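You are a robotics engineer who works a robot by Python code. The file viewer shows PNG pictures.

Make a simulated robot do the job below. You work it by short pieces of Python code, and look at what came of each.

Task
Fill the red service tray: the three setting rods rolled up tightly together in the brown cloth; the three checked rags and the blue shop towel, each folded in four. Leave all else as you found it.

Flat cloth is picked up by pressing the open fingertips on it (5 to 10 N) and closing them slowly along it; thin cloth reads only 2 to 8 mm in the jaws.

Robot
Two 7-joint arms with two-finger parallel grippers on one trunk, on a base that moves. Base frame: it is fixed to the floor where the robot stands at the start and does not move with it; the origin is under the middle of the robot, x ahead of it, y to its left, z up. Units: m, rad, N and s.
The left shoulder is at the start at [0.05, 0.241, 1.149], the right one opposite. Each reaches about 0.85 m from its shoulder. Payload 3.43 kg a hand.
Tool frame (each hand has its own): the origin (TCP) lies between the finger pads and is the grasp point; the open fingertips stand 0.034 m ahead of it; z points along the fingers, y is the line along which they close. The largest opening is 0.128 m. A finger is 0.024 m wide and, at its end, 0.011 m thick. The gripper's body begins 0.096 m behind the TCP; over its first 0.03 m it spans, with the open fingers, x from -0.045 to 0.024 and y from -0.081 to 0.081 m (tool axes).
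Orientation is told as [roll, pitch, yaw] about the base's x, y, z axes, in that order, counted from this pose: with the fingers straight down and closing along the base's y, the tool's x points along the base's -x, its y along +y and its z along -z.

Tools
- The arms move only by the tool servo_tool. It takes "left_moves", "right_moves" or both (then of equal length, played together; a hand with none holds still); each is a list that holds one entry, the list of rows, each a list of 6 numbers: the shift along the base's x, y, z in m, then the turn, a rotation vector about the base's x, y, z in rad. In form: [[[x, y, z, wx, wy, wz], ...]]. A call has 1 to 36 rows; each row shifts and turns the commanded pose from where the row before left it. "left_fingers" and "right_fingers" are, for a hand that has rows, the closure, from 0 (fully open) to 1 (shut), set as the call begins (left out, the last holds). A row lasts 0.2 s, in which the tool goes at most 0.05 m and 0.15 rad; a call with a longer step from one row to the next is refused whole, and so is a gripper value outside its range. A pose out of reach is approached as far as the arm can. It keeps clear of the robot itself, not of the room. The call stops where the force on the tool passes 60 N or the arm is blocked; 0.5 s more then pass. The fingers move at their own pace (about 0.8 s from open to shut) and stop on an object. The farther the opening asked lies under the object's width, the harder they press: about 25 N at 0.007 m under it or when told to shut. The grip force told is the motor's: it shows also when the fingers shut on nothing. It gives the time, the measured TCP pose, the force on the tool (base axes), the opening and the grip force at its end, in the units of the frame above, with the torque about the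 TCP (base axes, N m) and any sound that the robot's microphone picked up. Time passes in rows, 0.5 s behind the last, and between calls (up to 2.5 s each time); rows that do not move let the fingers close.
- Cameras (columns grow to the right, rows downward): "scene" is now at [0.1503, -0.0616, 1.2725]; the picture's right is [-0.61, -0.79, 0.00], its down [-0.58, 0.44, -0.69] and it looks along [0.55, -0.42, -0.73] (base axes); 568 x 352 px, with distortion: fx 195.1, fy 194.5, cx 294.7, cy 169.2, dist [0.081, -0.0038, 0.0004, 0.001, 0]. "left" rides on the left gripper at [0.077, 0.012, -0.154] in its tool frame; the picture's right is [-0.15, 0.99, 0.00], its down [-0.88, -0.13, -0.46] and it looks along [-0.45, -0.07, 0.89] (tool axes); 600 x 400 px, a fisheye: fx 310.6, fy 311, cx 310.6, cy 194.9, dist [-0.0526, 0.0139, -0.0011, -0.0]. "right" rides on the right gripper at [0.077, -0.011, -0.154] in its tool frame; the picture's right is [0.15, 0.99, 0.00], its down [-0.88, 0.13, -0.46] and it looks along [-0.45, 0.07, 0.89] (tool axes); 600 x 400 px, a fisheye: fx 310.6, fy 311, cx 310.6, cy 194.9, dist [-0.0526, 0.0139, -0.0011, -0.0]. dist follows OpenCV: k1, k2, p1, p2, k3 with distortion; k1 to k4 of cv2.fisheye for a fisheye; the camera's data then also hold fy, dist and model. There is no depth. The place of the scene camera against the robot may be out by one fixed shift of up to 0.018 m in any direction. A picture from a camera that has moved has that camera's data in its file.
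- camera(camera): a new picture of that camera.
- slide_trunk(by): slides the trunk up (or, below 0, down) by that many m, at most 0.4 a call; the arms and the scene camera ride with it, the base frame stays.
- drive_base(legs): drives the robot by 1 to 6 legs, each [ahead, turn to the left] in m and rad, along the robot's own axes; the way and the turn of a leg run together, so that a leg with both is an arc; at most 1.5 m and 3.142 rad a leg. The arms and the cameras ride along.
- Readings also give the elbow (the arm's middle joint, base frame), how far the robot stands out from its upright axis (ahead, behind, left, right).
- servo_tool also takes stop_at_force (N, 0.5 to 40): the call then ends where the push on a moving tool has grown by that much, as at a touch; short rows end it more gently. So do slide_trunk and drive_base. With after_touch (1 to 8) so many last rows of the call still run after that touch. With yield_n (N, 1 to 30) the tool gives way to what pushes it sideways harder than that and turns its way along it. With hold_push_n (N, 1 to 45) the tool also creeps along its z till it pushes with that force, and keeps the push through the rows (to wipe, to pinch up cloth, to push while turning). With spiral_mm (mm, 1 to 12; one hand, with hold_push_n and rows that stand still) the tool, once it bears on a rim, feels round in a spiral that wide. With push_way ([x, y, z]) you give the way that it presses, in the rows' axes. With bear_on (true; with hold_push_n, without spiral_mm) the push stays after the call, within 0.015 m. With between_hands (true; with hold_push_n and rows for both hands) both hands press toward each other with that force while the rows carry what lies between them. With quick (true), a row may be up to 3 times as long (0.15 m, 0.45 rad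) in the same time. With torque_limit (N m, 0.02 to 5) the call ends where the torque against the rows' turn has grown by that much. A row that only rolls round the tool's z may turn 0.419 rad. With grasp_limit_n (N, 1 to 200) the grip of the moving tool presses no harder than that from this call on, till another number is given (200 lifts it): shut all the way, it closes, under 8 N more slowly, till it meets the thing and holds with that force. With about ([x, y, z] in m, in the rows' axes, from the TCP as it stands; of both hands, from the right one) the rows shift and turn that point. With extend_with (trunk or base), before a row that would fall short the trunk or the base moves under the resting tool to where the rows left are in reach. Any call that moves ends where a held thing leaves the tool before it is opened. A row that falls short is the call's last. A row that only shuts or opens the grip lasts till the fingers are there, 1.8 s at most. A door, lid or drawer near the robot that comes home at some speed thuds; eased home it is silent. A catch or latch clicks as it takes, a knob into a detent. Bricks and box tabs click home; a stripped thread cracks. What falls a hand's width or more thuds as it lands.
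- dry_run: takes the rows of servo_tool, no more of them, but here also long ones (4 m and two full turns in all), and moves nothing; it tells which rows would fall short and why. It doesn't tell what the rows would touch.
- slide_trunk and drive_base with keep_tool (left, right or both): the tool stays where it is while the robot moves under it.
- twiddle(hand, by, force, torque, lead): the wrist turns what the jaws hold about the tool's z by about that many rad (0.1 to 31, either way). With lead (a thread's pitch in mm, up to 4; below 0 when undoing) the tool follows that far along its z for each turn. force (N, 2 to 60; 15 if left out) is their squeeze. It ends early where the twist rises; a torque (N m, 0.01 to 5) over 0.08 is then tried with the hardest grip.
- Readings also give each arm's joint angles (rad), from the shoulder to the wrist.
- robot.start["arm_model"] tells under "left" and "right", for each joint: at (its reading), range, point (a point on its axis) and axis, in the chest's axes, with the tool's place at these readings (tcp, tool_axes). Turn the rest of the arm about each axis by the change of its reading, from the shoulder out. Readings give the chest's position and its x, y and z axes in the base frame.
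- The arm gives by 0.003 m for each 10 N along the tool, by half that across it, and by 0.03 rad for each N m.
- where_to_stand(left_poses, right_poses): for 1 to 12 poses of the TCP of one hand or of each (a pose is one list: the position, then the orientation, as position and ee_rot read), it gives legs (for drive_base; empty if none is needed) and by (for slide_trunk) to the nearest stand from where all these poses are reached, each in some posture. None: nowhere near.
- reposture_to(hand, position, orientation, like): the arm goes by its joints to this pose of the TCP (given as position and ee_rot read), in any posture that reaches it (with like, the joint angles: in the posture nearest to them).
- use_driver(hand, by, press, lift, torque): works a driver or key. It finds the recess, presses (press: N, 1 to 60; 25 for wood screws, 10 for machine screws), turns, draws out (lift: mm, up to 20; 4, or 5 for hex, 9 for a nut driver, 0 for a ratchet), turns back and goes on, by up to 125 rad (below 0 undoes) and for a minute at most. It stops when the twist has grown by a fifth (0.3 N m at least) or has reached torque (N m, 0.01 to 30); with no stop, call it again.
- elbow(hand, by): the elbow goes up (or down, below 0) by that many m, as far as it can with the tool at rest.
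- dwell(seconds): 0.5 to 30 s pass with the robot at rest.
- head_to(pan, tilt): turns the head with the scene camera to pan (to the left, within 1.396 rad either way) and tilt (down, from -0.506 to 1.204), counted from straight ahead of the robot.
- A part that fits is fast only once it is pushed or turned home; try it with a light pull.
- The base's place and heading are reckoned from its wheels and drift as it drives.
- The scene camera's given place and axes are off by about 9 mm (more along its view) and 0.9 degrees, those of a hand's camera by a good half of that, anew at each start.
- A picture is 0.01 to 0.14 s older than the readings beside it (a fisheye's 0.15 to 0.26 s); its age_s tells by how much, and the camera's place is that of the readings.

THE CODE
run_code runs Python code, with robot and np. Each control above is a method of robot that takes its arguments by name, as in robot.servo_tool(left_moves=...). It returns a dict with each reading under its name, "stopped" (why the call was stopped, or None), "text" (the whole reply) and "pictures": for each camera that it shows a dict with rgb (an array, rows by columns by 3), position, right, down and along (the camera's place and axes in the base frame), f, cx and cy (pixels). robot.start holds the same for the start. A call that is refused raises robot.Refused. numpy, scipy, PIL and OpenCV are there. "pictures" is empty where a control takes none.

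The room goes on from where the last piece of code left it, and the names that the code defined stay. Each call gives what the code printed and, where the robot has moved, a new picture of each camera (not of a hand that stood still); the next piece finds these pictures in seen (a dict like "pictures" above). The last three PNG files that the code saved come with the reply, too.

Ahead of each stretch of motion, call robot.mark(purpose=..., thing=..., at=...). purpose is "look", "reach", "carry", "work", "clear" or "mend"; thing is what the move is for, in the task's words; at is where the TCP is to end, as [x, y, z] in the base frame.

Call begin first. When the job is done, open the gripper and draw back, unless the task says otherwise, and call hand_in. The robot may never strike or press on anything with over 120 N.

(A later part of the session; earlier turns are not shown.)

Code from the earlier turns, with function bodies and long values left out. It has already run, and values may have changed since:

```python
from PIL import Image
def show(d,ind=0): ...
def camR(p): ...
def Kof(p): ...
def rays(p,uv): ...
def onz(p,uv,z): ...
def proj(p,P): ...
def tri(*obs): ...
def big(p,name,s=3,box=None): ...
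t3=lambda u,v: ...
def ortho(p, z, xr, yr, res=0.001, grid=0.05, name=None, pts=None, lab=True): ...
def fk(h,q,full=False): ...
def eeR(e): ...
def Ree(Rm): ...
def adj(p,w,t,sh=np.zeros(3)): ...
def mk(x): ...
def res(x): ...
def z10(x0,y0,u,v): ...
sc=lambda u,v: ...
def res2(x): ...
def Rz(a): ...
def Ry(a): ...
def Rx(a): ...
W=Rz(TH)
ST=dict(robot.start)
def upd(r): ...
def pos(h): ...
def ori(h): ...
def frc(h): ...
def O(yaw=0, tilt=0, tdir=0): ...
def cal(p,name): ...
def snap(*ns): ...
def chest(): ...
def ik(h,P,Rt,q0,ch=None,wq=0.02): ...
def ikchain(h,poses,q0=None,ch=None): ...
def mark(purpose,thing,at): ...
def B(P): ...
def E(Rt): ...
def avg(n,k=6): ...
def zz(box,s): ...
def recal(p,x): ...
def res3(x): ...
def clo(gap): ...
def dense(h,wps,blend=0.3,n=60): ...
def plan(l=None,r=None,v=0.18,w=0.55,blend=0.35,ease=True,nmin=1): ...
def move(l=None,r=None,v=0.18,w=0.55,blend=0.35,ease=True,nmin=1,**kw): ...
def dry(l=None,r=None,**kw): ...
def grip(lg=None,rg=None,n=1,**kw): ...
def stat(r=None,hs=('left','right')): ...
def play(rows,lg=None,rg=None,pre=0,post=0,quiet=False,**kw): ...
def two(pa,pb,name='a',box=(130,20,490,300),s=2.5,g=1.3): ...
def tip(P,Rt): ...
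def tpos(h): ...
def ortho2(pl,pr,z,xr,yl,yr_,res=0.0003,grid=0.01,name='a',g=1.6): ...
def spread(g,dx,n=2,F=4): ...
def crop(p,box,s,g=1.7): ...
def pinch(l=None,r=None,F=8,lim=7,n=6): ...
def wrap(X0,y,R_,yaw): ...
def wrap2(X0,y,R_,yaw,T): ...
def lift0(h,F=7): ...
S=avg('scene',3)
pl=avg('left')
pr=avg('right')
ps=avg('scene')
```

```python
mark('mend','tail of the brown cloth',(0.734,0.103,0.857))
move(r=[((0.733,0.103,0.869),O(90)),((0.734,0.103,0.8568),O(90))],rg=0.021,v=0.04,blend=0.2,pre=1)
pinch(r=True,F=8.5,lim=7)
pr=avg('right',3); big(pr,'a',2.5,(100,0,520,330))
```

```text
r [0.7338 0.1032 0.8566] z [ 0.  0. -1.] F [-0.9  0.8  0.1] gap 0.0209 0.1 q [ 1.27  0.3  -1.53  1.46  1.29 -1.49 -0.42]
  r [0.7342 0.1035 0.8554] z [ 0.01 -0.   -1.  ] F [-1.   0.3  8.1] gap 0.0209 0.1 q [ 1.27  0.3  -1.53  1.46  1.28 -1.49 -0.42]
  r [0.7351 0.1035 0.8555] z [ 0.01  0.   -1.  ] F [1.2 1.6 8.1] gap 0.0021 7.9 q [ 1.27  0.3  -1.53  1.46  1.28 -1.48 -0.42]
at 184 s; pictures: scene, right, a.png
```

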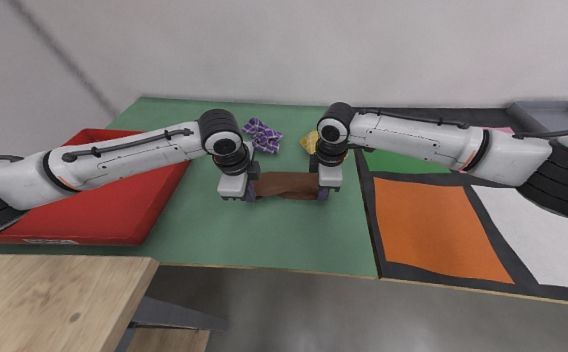

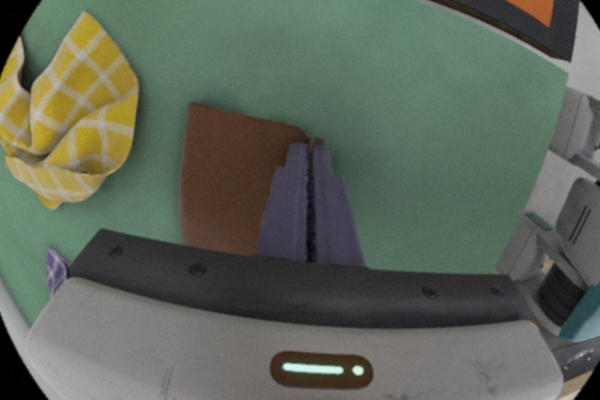

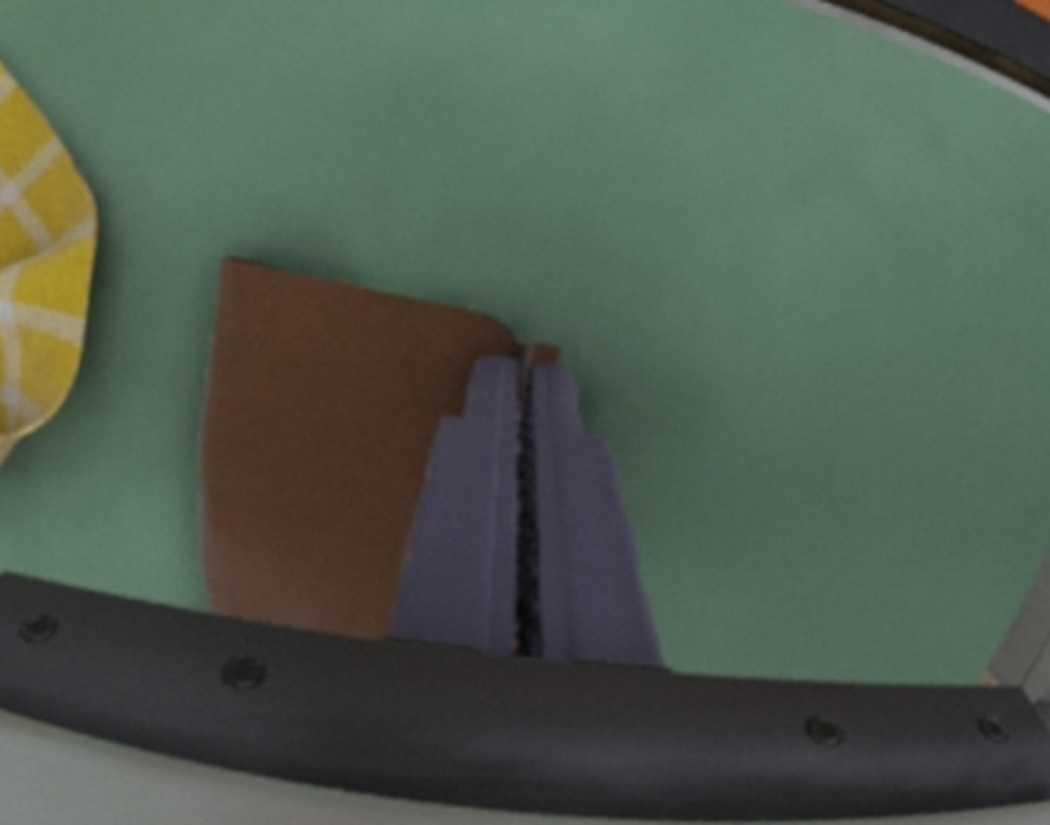

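```python
mark('work','brown cloth round the rods',(0.61,0.316,0.872))
TL=O(-90,20,0); TR=O(90,20,0)
move(l=[tip((0.713,0.313,0.840),O(-90,10,0)),tip((0.668,0.316,0.840),O(-90,16,0))],
     r=[tip((0.722,0.096,0.840),O(90,10,0)),tip((0.672,0.094,0.840),O(90,16,0))],v=0.06,lg=0,rg=0,grasp_limit_n=14)
pl=avg('left',3); pr=avg('right',3)
two(pl,pr,'a',box=(100,0,520,330),s=2.2,g=1.5)
ortho2(pl,pr,0.83,(0.63,0.85),(0.20,0.36),(0.04,0.20),res=0.0003,name='b')
```

```text
l [0.6587 0.315  0.8728] z [ 0.27 -0.01 -0.96] F [ 2.4 -4.8  1.8] gap 0.0018 14.6 q [ 1.    0.8  -1.35  2.18  0.87 -1.56 -0.24]
  r [0.6619 0.0938 0.8683] z [ 0.27  0.   -0.96] F [ 1.   3.1 -0.4] gap 0.0021 14.5 q [ 1.24  0.45 -1.62  2.01  0.95 -1.52  0.  ]
at 186 s; pictures: scene, right, left, a.png, b.png
```

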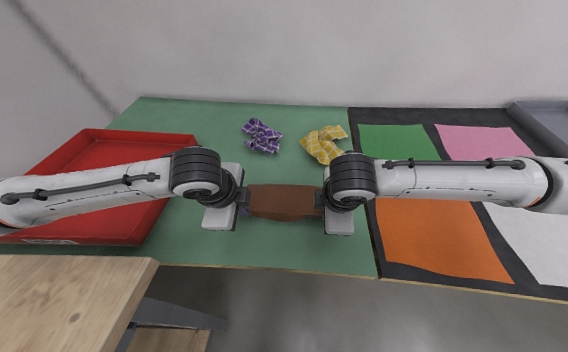

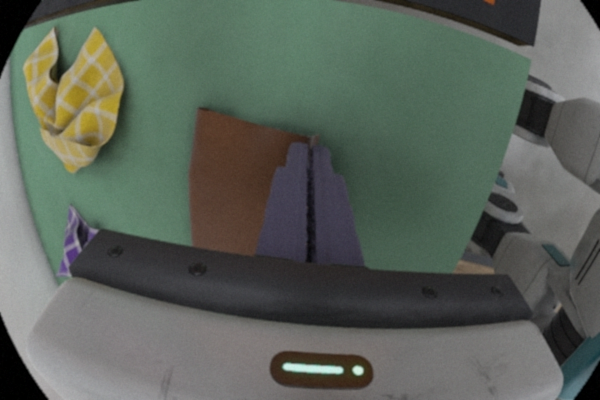

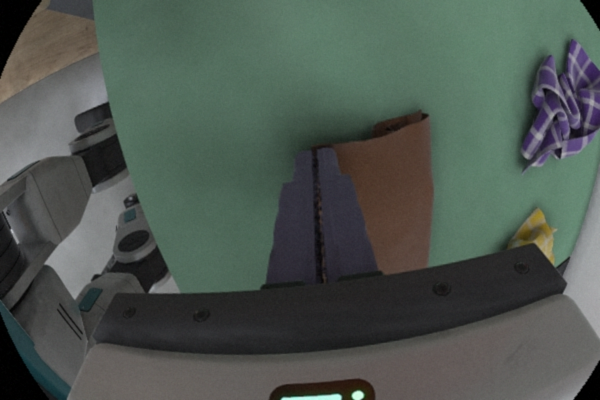

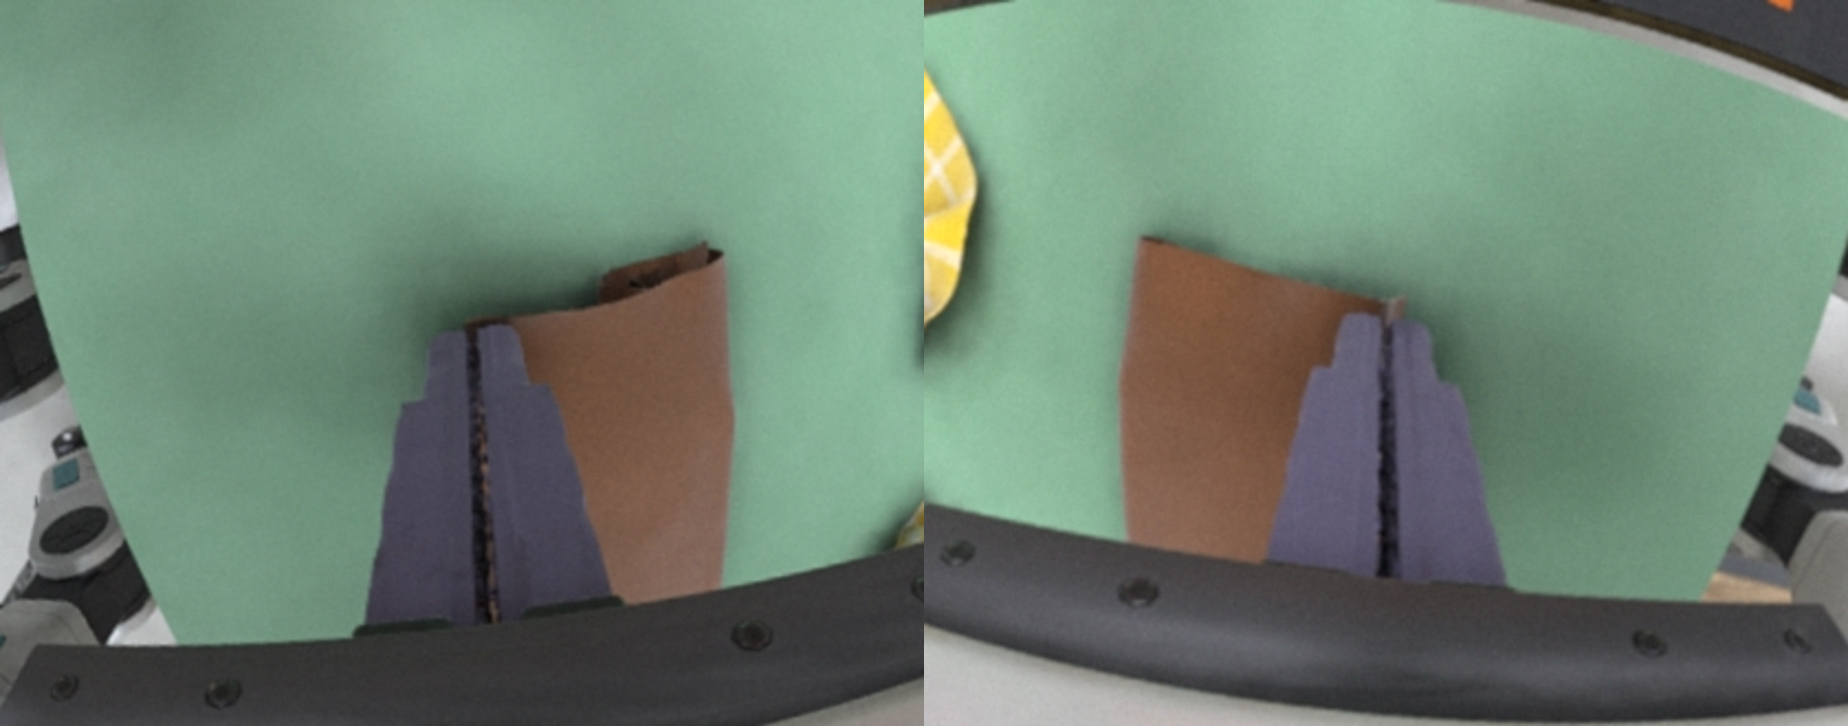

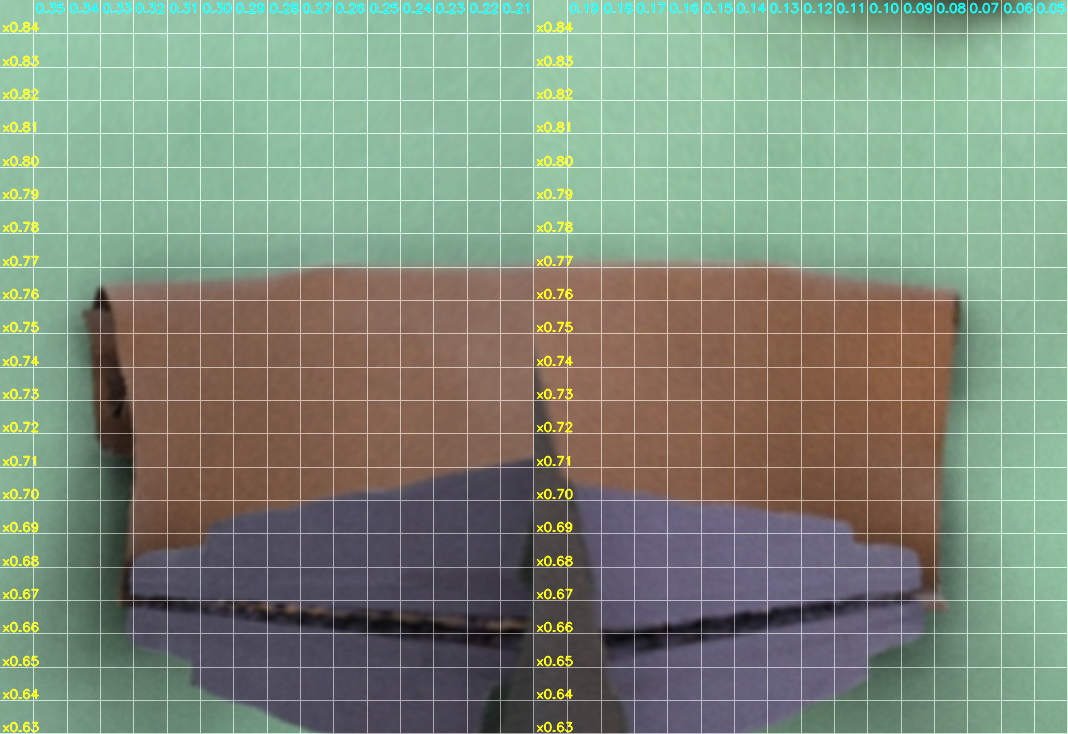

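```python
mark('work','brown cloth round the rods',(0.664,0.316,0.859))
move(l=[tip((0.672,0.315,0.8262),O(-90,16,0))],r=[tip((0.675,0.095,0.8275),O(90,16,0))],v=0.05,quiet=True)
grip(lg=0.016,rg=0.016,quiet=True)
mark('reach','bundle of rods in the brown cloth',(0.746,0.20,0.905))
move(l=[tip((0.668,0.315,0.862),O(-90,12,0)),tip((0.70,0.28,0.878),O(-90,4,0))],
     r=[tip((0.671,0.094,0.862),O(90,16,0)),tip((0.70,0.06,0.90),O(90,16,0))],v=0.16,quiet=True,ease=False)
move(l=[tip((0.746,0.20,0.872),O(-90))],r=[tip((0.78,0.02,0.96),O(80,16,0))],v=0.16,lg=0.066,grasp_limit_n=200)
pl=avg('left',4); pr=avg('right',3); ps=avg('scene',3)
two(pl,pr,'a',box=(100,0,520,330),s=2.2,g=1.5)
im=ortho(pl,0.835,(0.63,0.82),(0.14,0.36),res=0.0003,grid=0.01); Image.fromarray(np.clip(im*1.6,0,255).astype(np.uint8)).save('b.png')
big(ps,'c',4,(200,120,380,260))
```

```text
l [0.7462 0.2003 0.9053] z [-0. -0. -1.] F [-1.6  0.6  0.2] gap 0.0662 0.0 q [ 1.21  0.27 -1.28  1.45  1.2  -1.7  -0.47]
  r [0.771  0.0198 0.993 ] z [ 0.27  0.   -0.96] F [-0.   0.8 -0.7] gap 0.0161 0.0 q [ 1.46  0.6  -1.4   1.79  1.25 -1.58 -0.25]
at 191 s; pictures: scene, right, left, a.png, b.png, c.png
```

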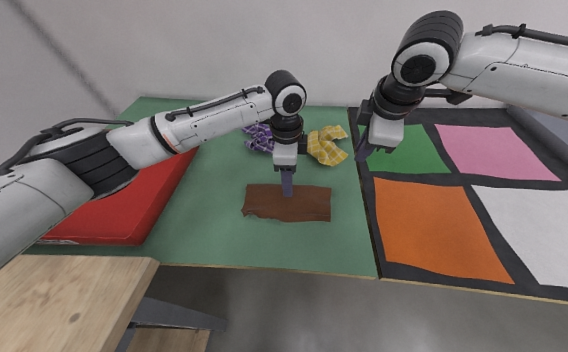

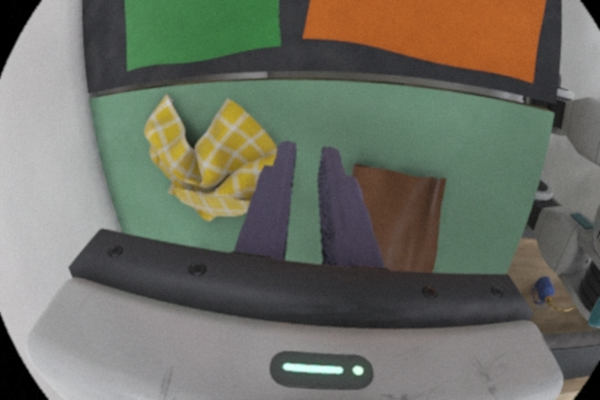

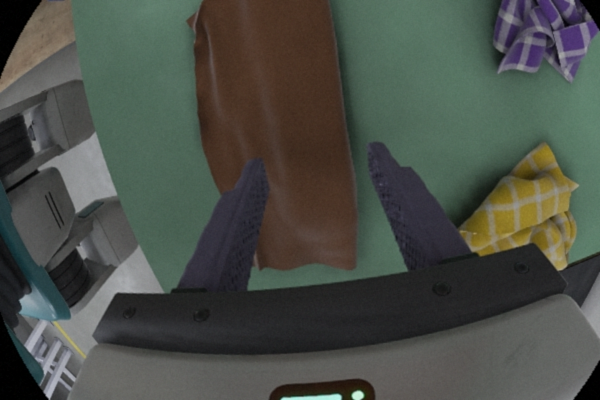

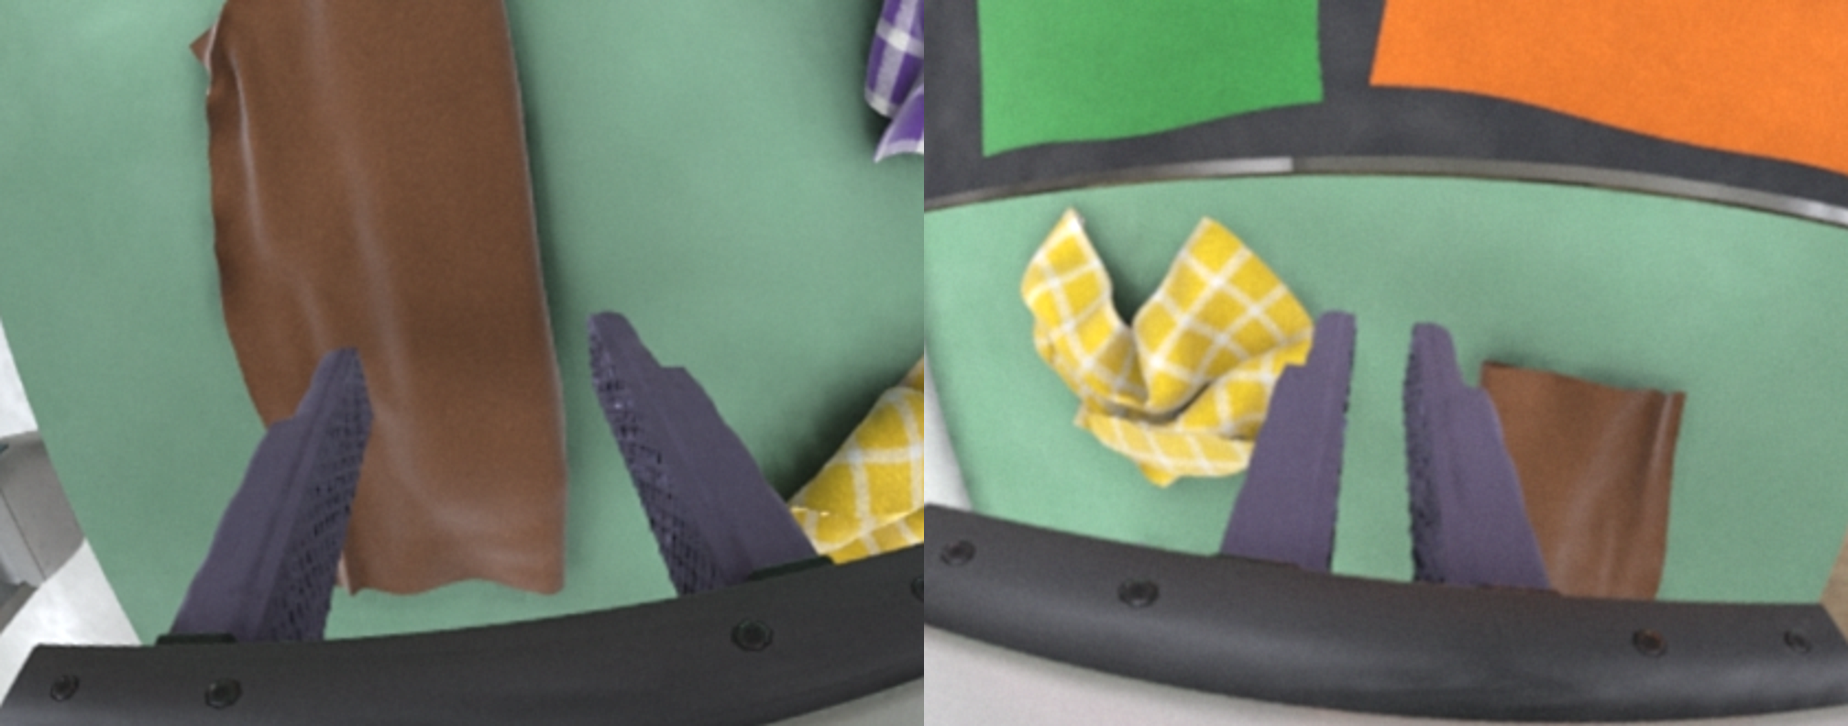

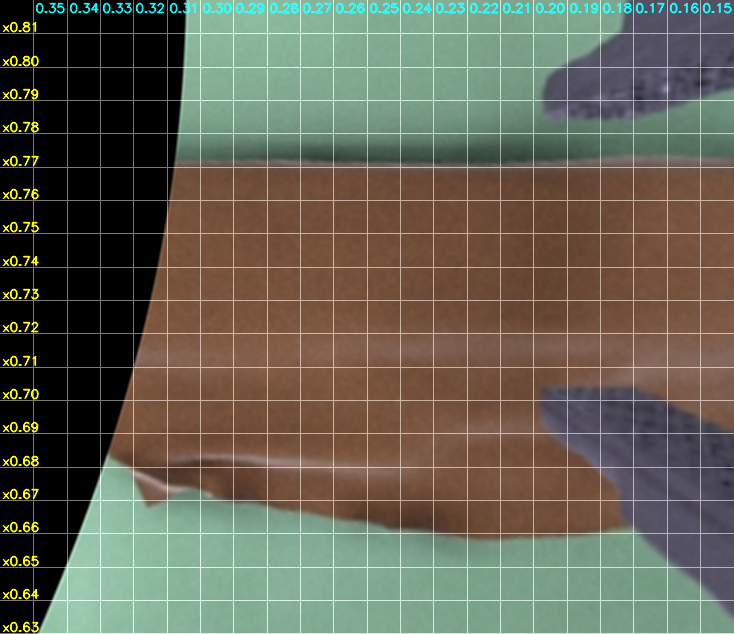

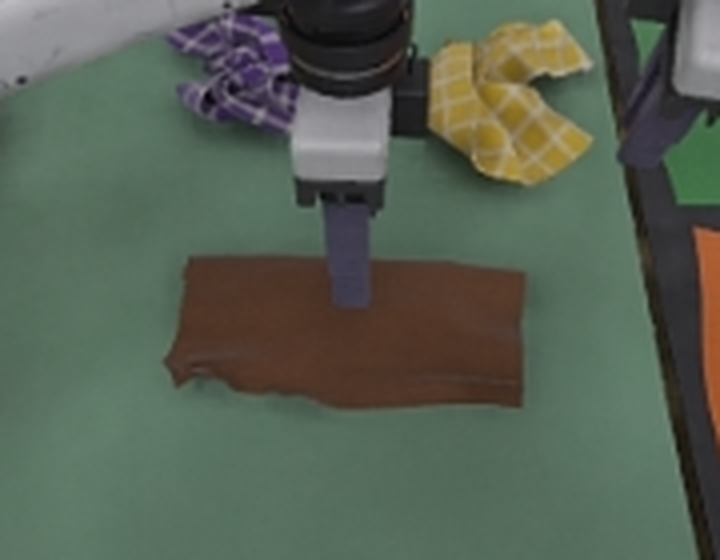

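```python
mark('reach','bundle of rods in the brown cloth',(0.7445,0.20,0.8585))
move(l=[tip((0.7445,0.20,0.8245),O(-90))],v=0.06,lg=0.064)
grip(lg=0.0,grasp_limit_n=7,n=3)
pl=avg('left',3); big(pl,'a',2)
Rv=O(-90)
path=[tip((0.745,0.205,0.90),Rv),tip((0.735,0.36,0.945),Rv),tip((0.715,0.66,0.945),Rv),tip((0.712,0.72,0.885),Rv),tip((0.675,0.72,0.857),Rv),tip((0.652,0.72,0.834),Rv),tip((0.638,0.72,0.8265),Rv)]
dry(l=path,v=0.22)
```

```text
l [0.7445 0.1996 0.8585] z [-0.  0. -1.] F [-0.2 -0.7  2.9] gap 0.0633 0.1 q [ 1.15  0.26 -1.34  1.4   1.15 -1.61 -0.48]
  l [0.7446 0.1996 0.8587] z [-0.  0. -1.] F [ 0.8 -0.4  2.6] gap 0.0446 7.0 q [ 1.15  0.26 -1.34  1.4   1.15 -1.61 -0.48]
Traceback (most recent call last):
  File "code67", line 7, in <module>
    dry(l=path,v=0.22)
    ~~~^^^^^^^^^^^^^^^
  File "code14", line 47, in dry
    rows=plan(l,r,v=0.24,w=0.7,ease=False,**kw); x=robot.dry_run(**{h+'_moves':[R_[:36].tolist()] for h,R_ in rows.items()}); print('DRY',x['text'][:600]); return x
TypeError: plan() got multiple values for keyword argument 'v'
at 195 s; pictures: scene, left, a.png
```

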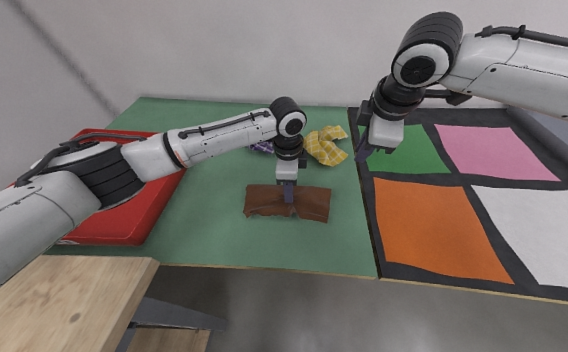

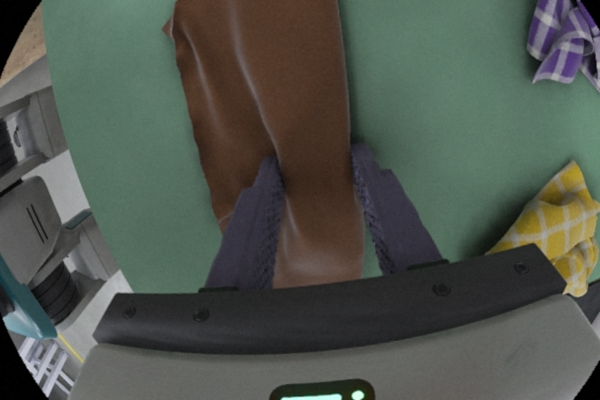

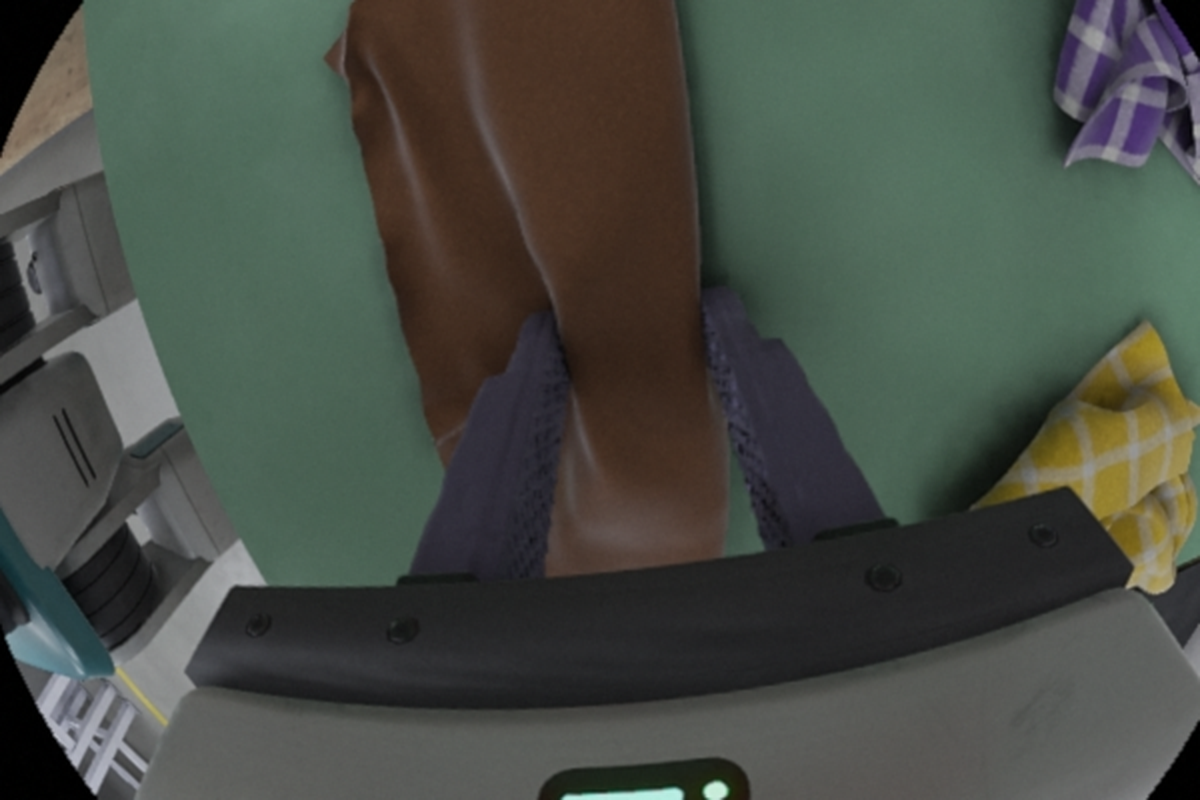

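```python
dry(l=path)
rows=plan(l=path,v=0.23,blend=0.35)
print(len(rows['left']))
P=pos('left')+np.cumsum(rows['left'][:,:3]@W,axis=0); print(np.round(P-[0,0,0.034],3))
im=ortho(pl,0.835,(0.63,0.82),(0.14,0.36),res=0.0003,grid=0.01); Image.fromarray(np.clip(im*1.6,0,255).astype(np.uint8)).save('b.png')
```

```text
DRY every row is in reach
18
[[0.745 0.201 0.846]
 [0.745 0.208 0.888]
 [0.743 0.244 0.911]
 [0.74  0.284 0.923]
 [0.737 0.325 0.934]
 [0.734 0.368 0.941]
 [0.732 0.41  0.944]
 [0.729 0.453 0.945]
 [0.726 0.495 0.945]
 [0.723 0.538 0.945]
 [0.72  0.581 0.945]
 [0.718 0.623 0.942]
 [0.715 0.665 0.933]
 [0.713 0.698 0.907]
 [0.7   0.72  0.876]
 [0.667 0.72  0.849]
 [0.647 0.72  0.832]
 [0.638 0.72  0.826]]
at 195 s; pictures: scene, b.png
```

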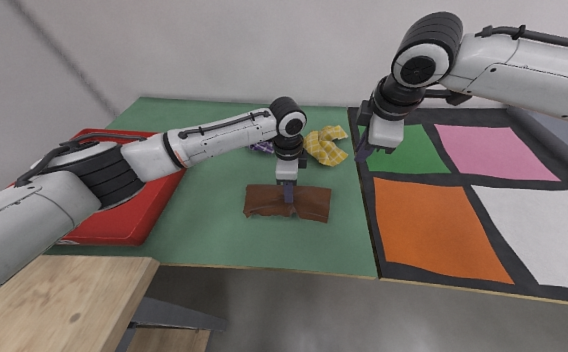

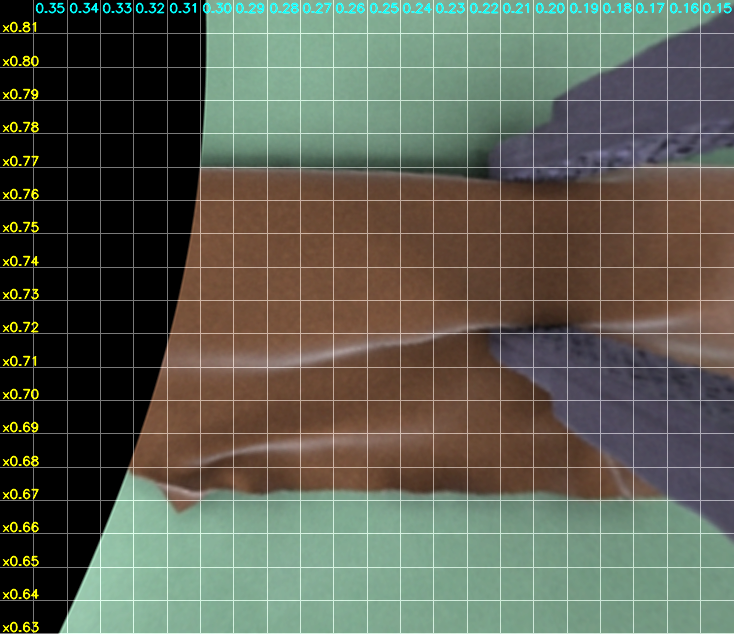

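```python
mark('carry','rods rolled in the brown cloth',(0.638,0.72,0.8615))
r1=plan(l=[tip((0.745,0.205,0.90),Rv),tip((0.735,0.36,0.945),Rv),tip((0.718,0.67,0.945),Rv),tip((0.714,0.72,0.895),Rv)],v=0.235,ease=False)['left']
pts=np.array([(0.714,0.72,0.895),(0.709,0.72,0.876),(0.692,0.72,0.865),(0.674,0.72,0.853),(0.660,0.72,0.840),(0.651,0.72,0.831),(0.644,0.72,0.8278),(0.638,0.72,0.8275)])
r2=np.c_[np.diff(pts,axis=0)@W.T,np.zeros((len(pts)-1,3))]
r1=np.vstack([r1[:1]*0.35,r1[:1]*0.65,r1[1:]])
rows=np.vstack([r1,r2]); print(len(rows),np.linalg.norm(rows[:,:3],axis=1).max())
r=play({'left':rows},lg=0,grasp_limit_n=200,pre=1)
pl=avg('left',3); big(pl,'a',2)
```

```text
21 0.046492606485073064
STOPPED stopped in row 5 (left hand): the held thing left the tool; the commanded pose is now the measured one
  | stopped in row 5 (left hand): the held thing left the tool; the commanded pose is now the measured one
  l [0.7413 0.2508 0.9459] z [ 0.01 -0.   -1.  ] F [ 1.  -1.4 -0.5] gap 0.0 15.6 q [ 1.25  0.42 -1.22  1.59  1.27 -1.78 -0.48]
at 196 s; pictures: scene, left, a.png
```

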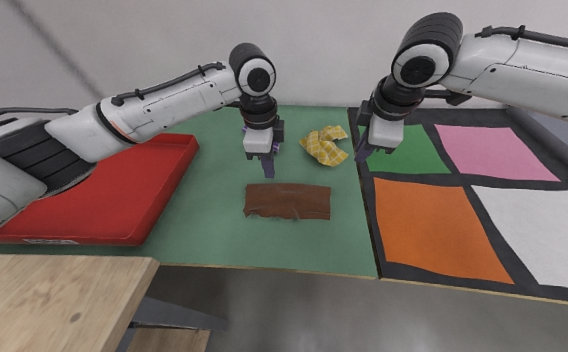

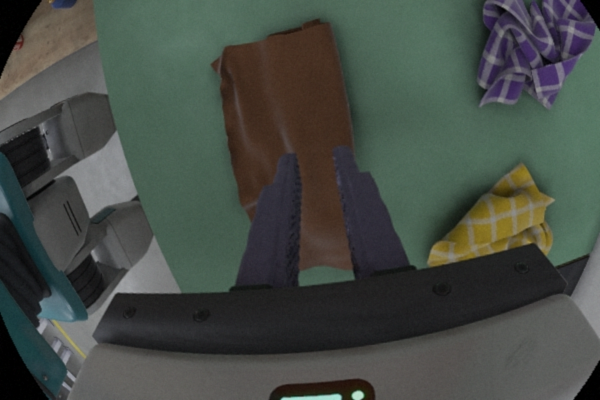

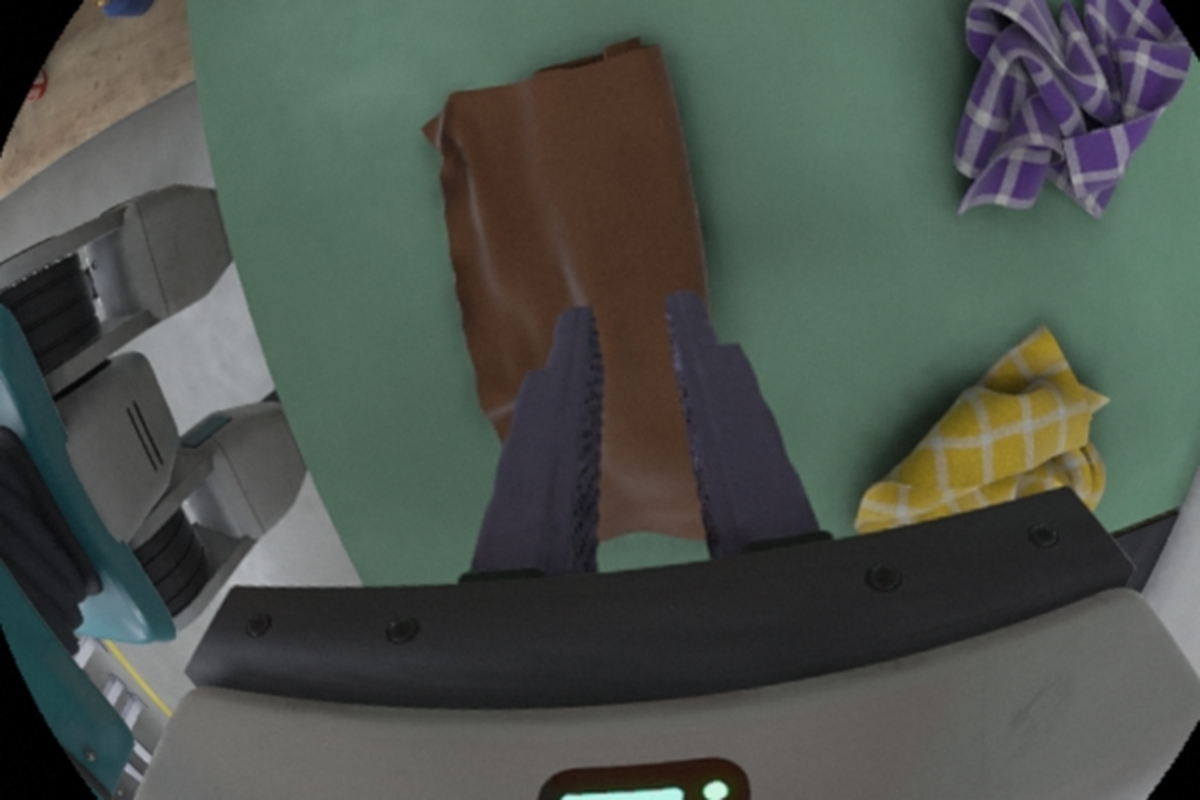

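```python
pl=avg('left',6); ps=avg('scene',6); pr=avg('right',6)
im=ortho(pl,0.835,(0.63,0.82),(0.10,0.37),res=0.0003,grid=0.01); Image.fromarray(np.clip(im*1.6,0,255).astype(np.uint8)).save('b.png')
Image.fromarray(crop(pl,(190,0,400,290),4,2.0)).save('a.png')
Image.fromarray(np.hstack([crop(pr,(330,140,480,280),5,2.0),crop(ps,(230,165,350,235),10,2.0)])).save('c.png')
```

```text
at 196 s; pictures: b.png, a.png, c.png
```

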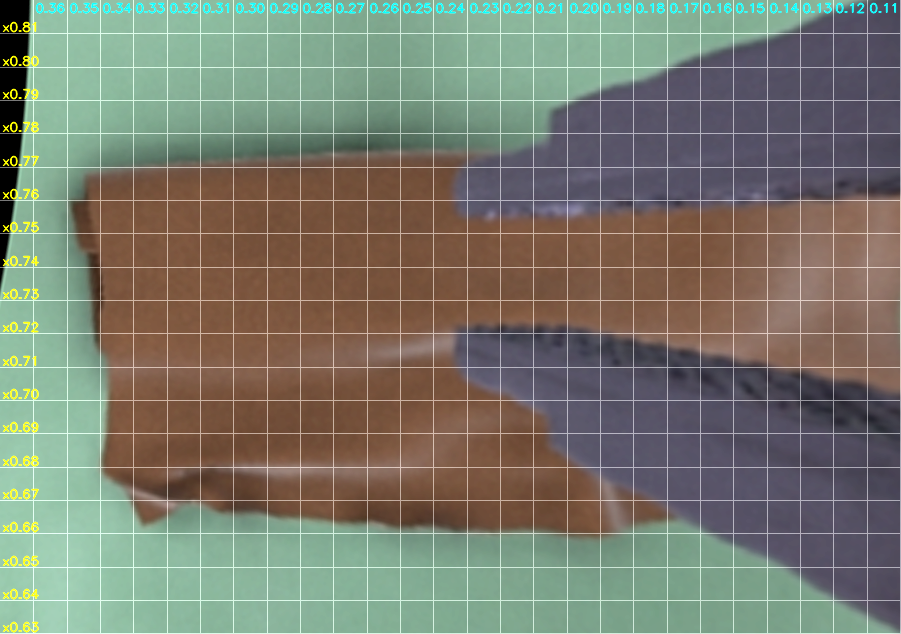

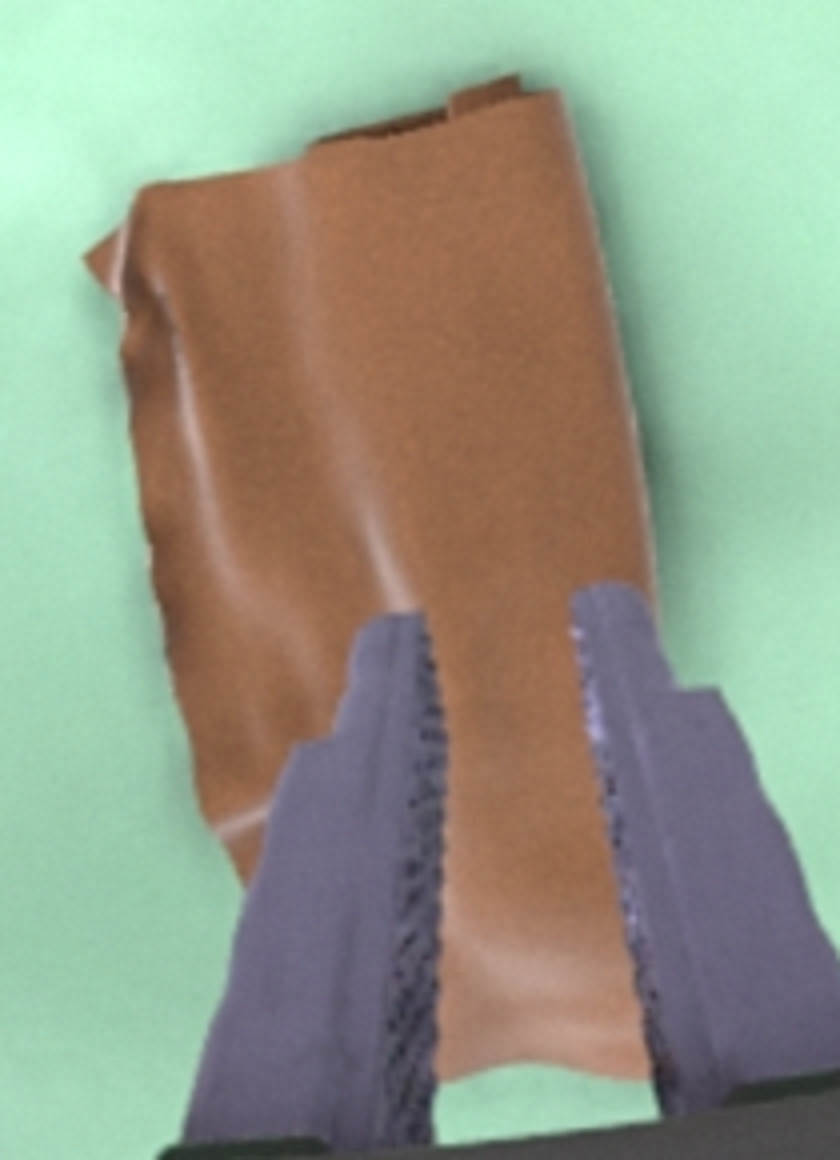

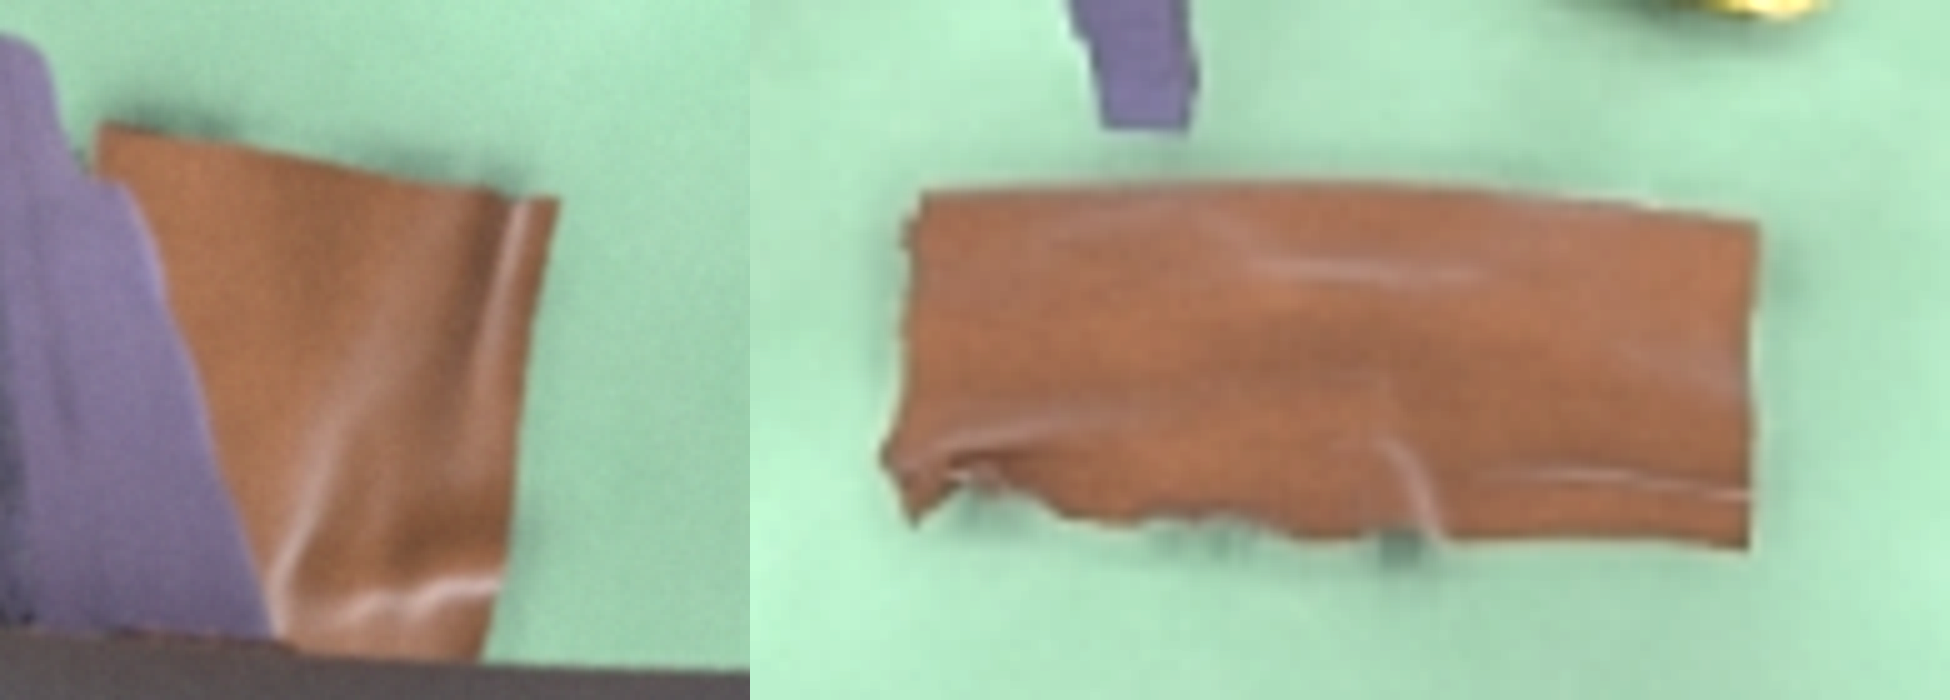

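```python
mark('mend','bundle of rods in the brown cloth',(0.745,0.20,0.8578))
move(l=[tip((0.745,0.20,0.868),Rv),tip((0.745,0.20,0.8238),Rv)],v=0.09,lg=0.068,blend=0.3)
grip(lg=0.0,grasp_limit_n=7,n=3)
grip(lg=0.0,grasp_limit_n=200,n=3)
pl=avg('left',4); ps=avg('scene',4)
im=ortho(pl,0.835,(0.63,0.82),(0.14,0.33),res=0.0003,grid=0.01); Image.fromarray(np.clip(im*1.6,0,255).astype(np.uint8)).save('b.png')
Image.fromarray(crop(pl,(160,0,440,290),3.5,2.0)).save('a.png')
```

```text
l [0.745  0.1994 0.8576] z [ 0. -0. -1.] F [0.1 1.6 1.6] gap 0.0683 0.2 q [ 1.13  0.26 -1.32  1.4   1.13 -1.62 -0.49]
  l [0.7449 0.1991 0.8581] z [ 0. -0. -1.] F [-0.9  2.   1.5] gap 0.0444 6.9 q [ 1.13  0.26 -1.32  1.4   1.13 -1.62 -0.49]
  l [0.7448 0.1991 0.8582] z [ 0. -0. -1.] F [-0.9  2.1  1.4] gap 0.0439 24.3 q [ 1.13  0.26 -1.32  1.4   1.13 -1.62 -0.49]
at 203 s; pictures: scene, left, b.png, a.png
```

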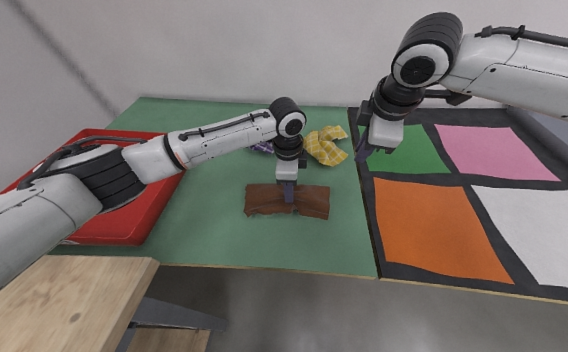

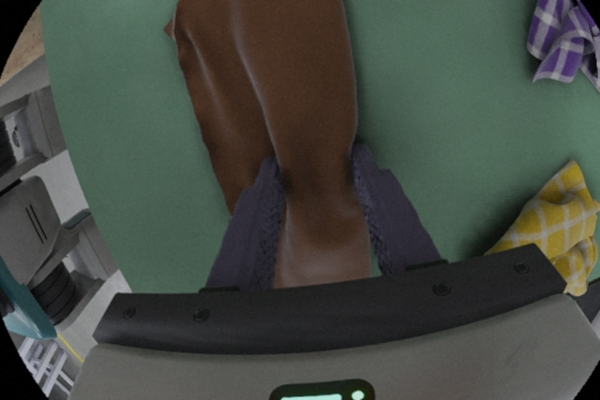

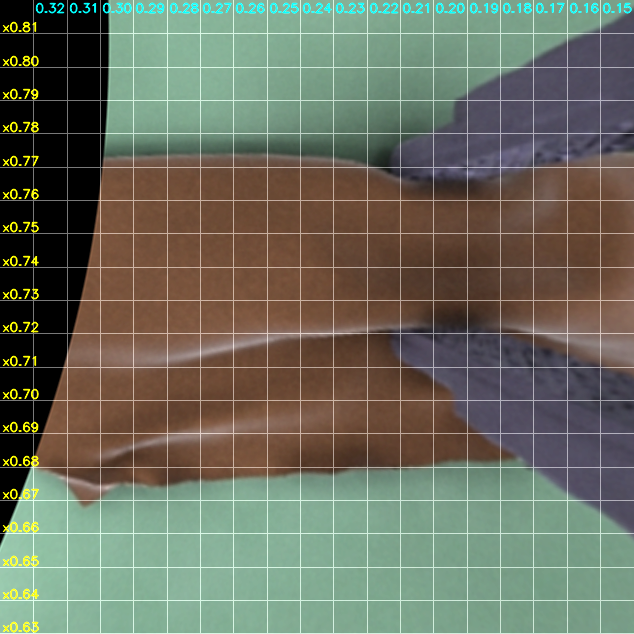

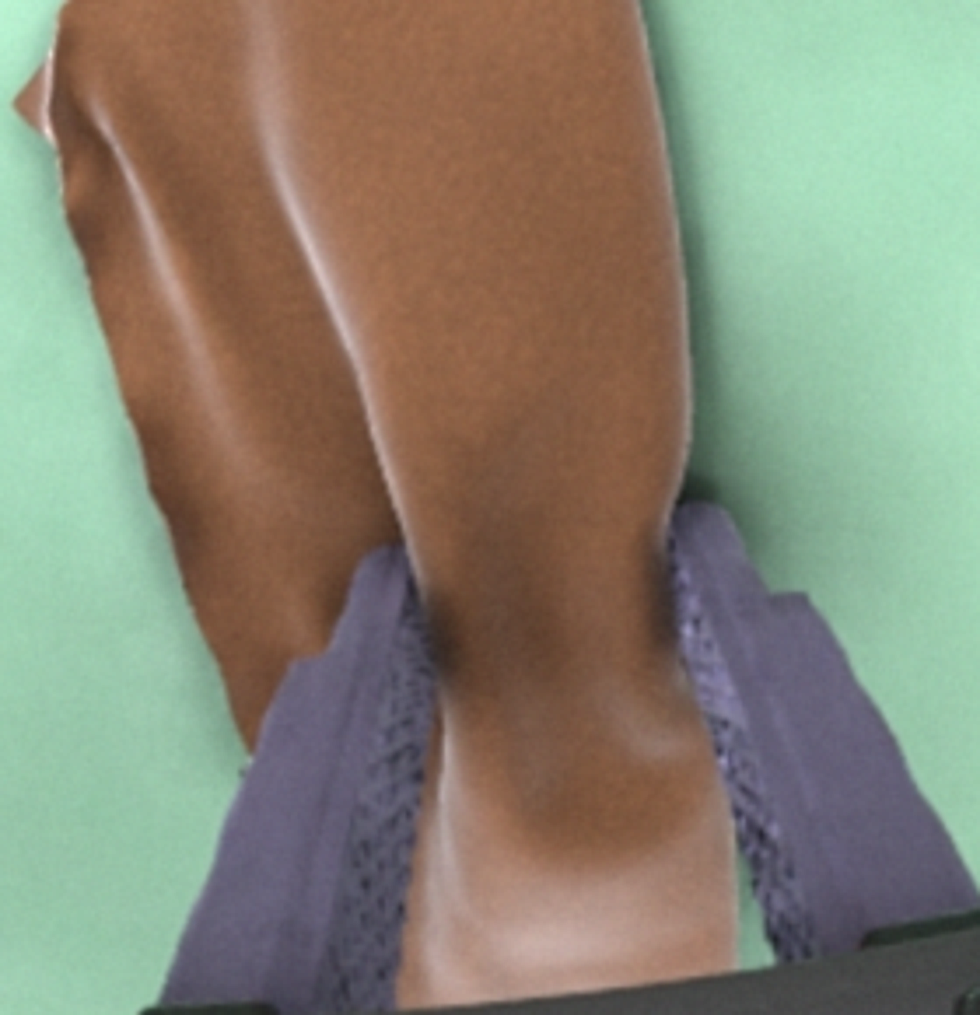

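```python
mark('carry','rods rolled in the brown cloth',(0.638,0.72,0.861))
r1=plan(l=[tip((0.745,0.205,0.90),Rv),tip((0.735,0.36,0.94),Rv),tip((0.716,0.67,0.94),Rv),tip((0.711,0.72,0.893),Rv)],v=0.235,ease=False)['left']
pts=np.array([(0.711,0.72,0.893),(0.706,0.72,0.873),(0.690,0.72,0.861),(0.673,0.72,0.850),(0.660,0.72,0.839),(0.651,0.72,0.8305),(0.644,0.72,0.8272),(0.638,0.72,0.827)])
r2=np.c_[np.diff(pts,axis=0)@W.T,np.zeros((len(pts)-1,3))]
r1=np.vstack([r1[:1]*0.12,r1[:1]*0.3,r1[:1]*0.58,r1[1:]])
rows=np.vstack([r1,r2]); print(len(rows),np.linalg.norm(rows[:,:3],axis=1).max())
r=play({'left':rows})
pl=avg('left',3); big(pl,'a',2)
```

```text
22 0.04630893713535484
  l [0.6387 0.7206 0.8623] z [-0.  0. -1.] F [ 1.7 -0.4  1.2] gap 0.0437 24.1 q [ 0.89  1.48 -1.18  1.49  1.53 -1.28 -1.56]
at 207 s; pictures: scene, left, a.png
```

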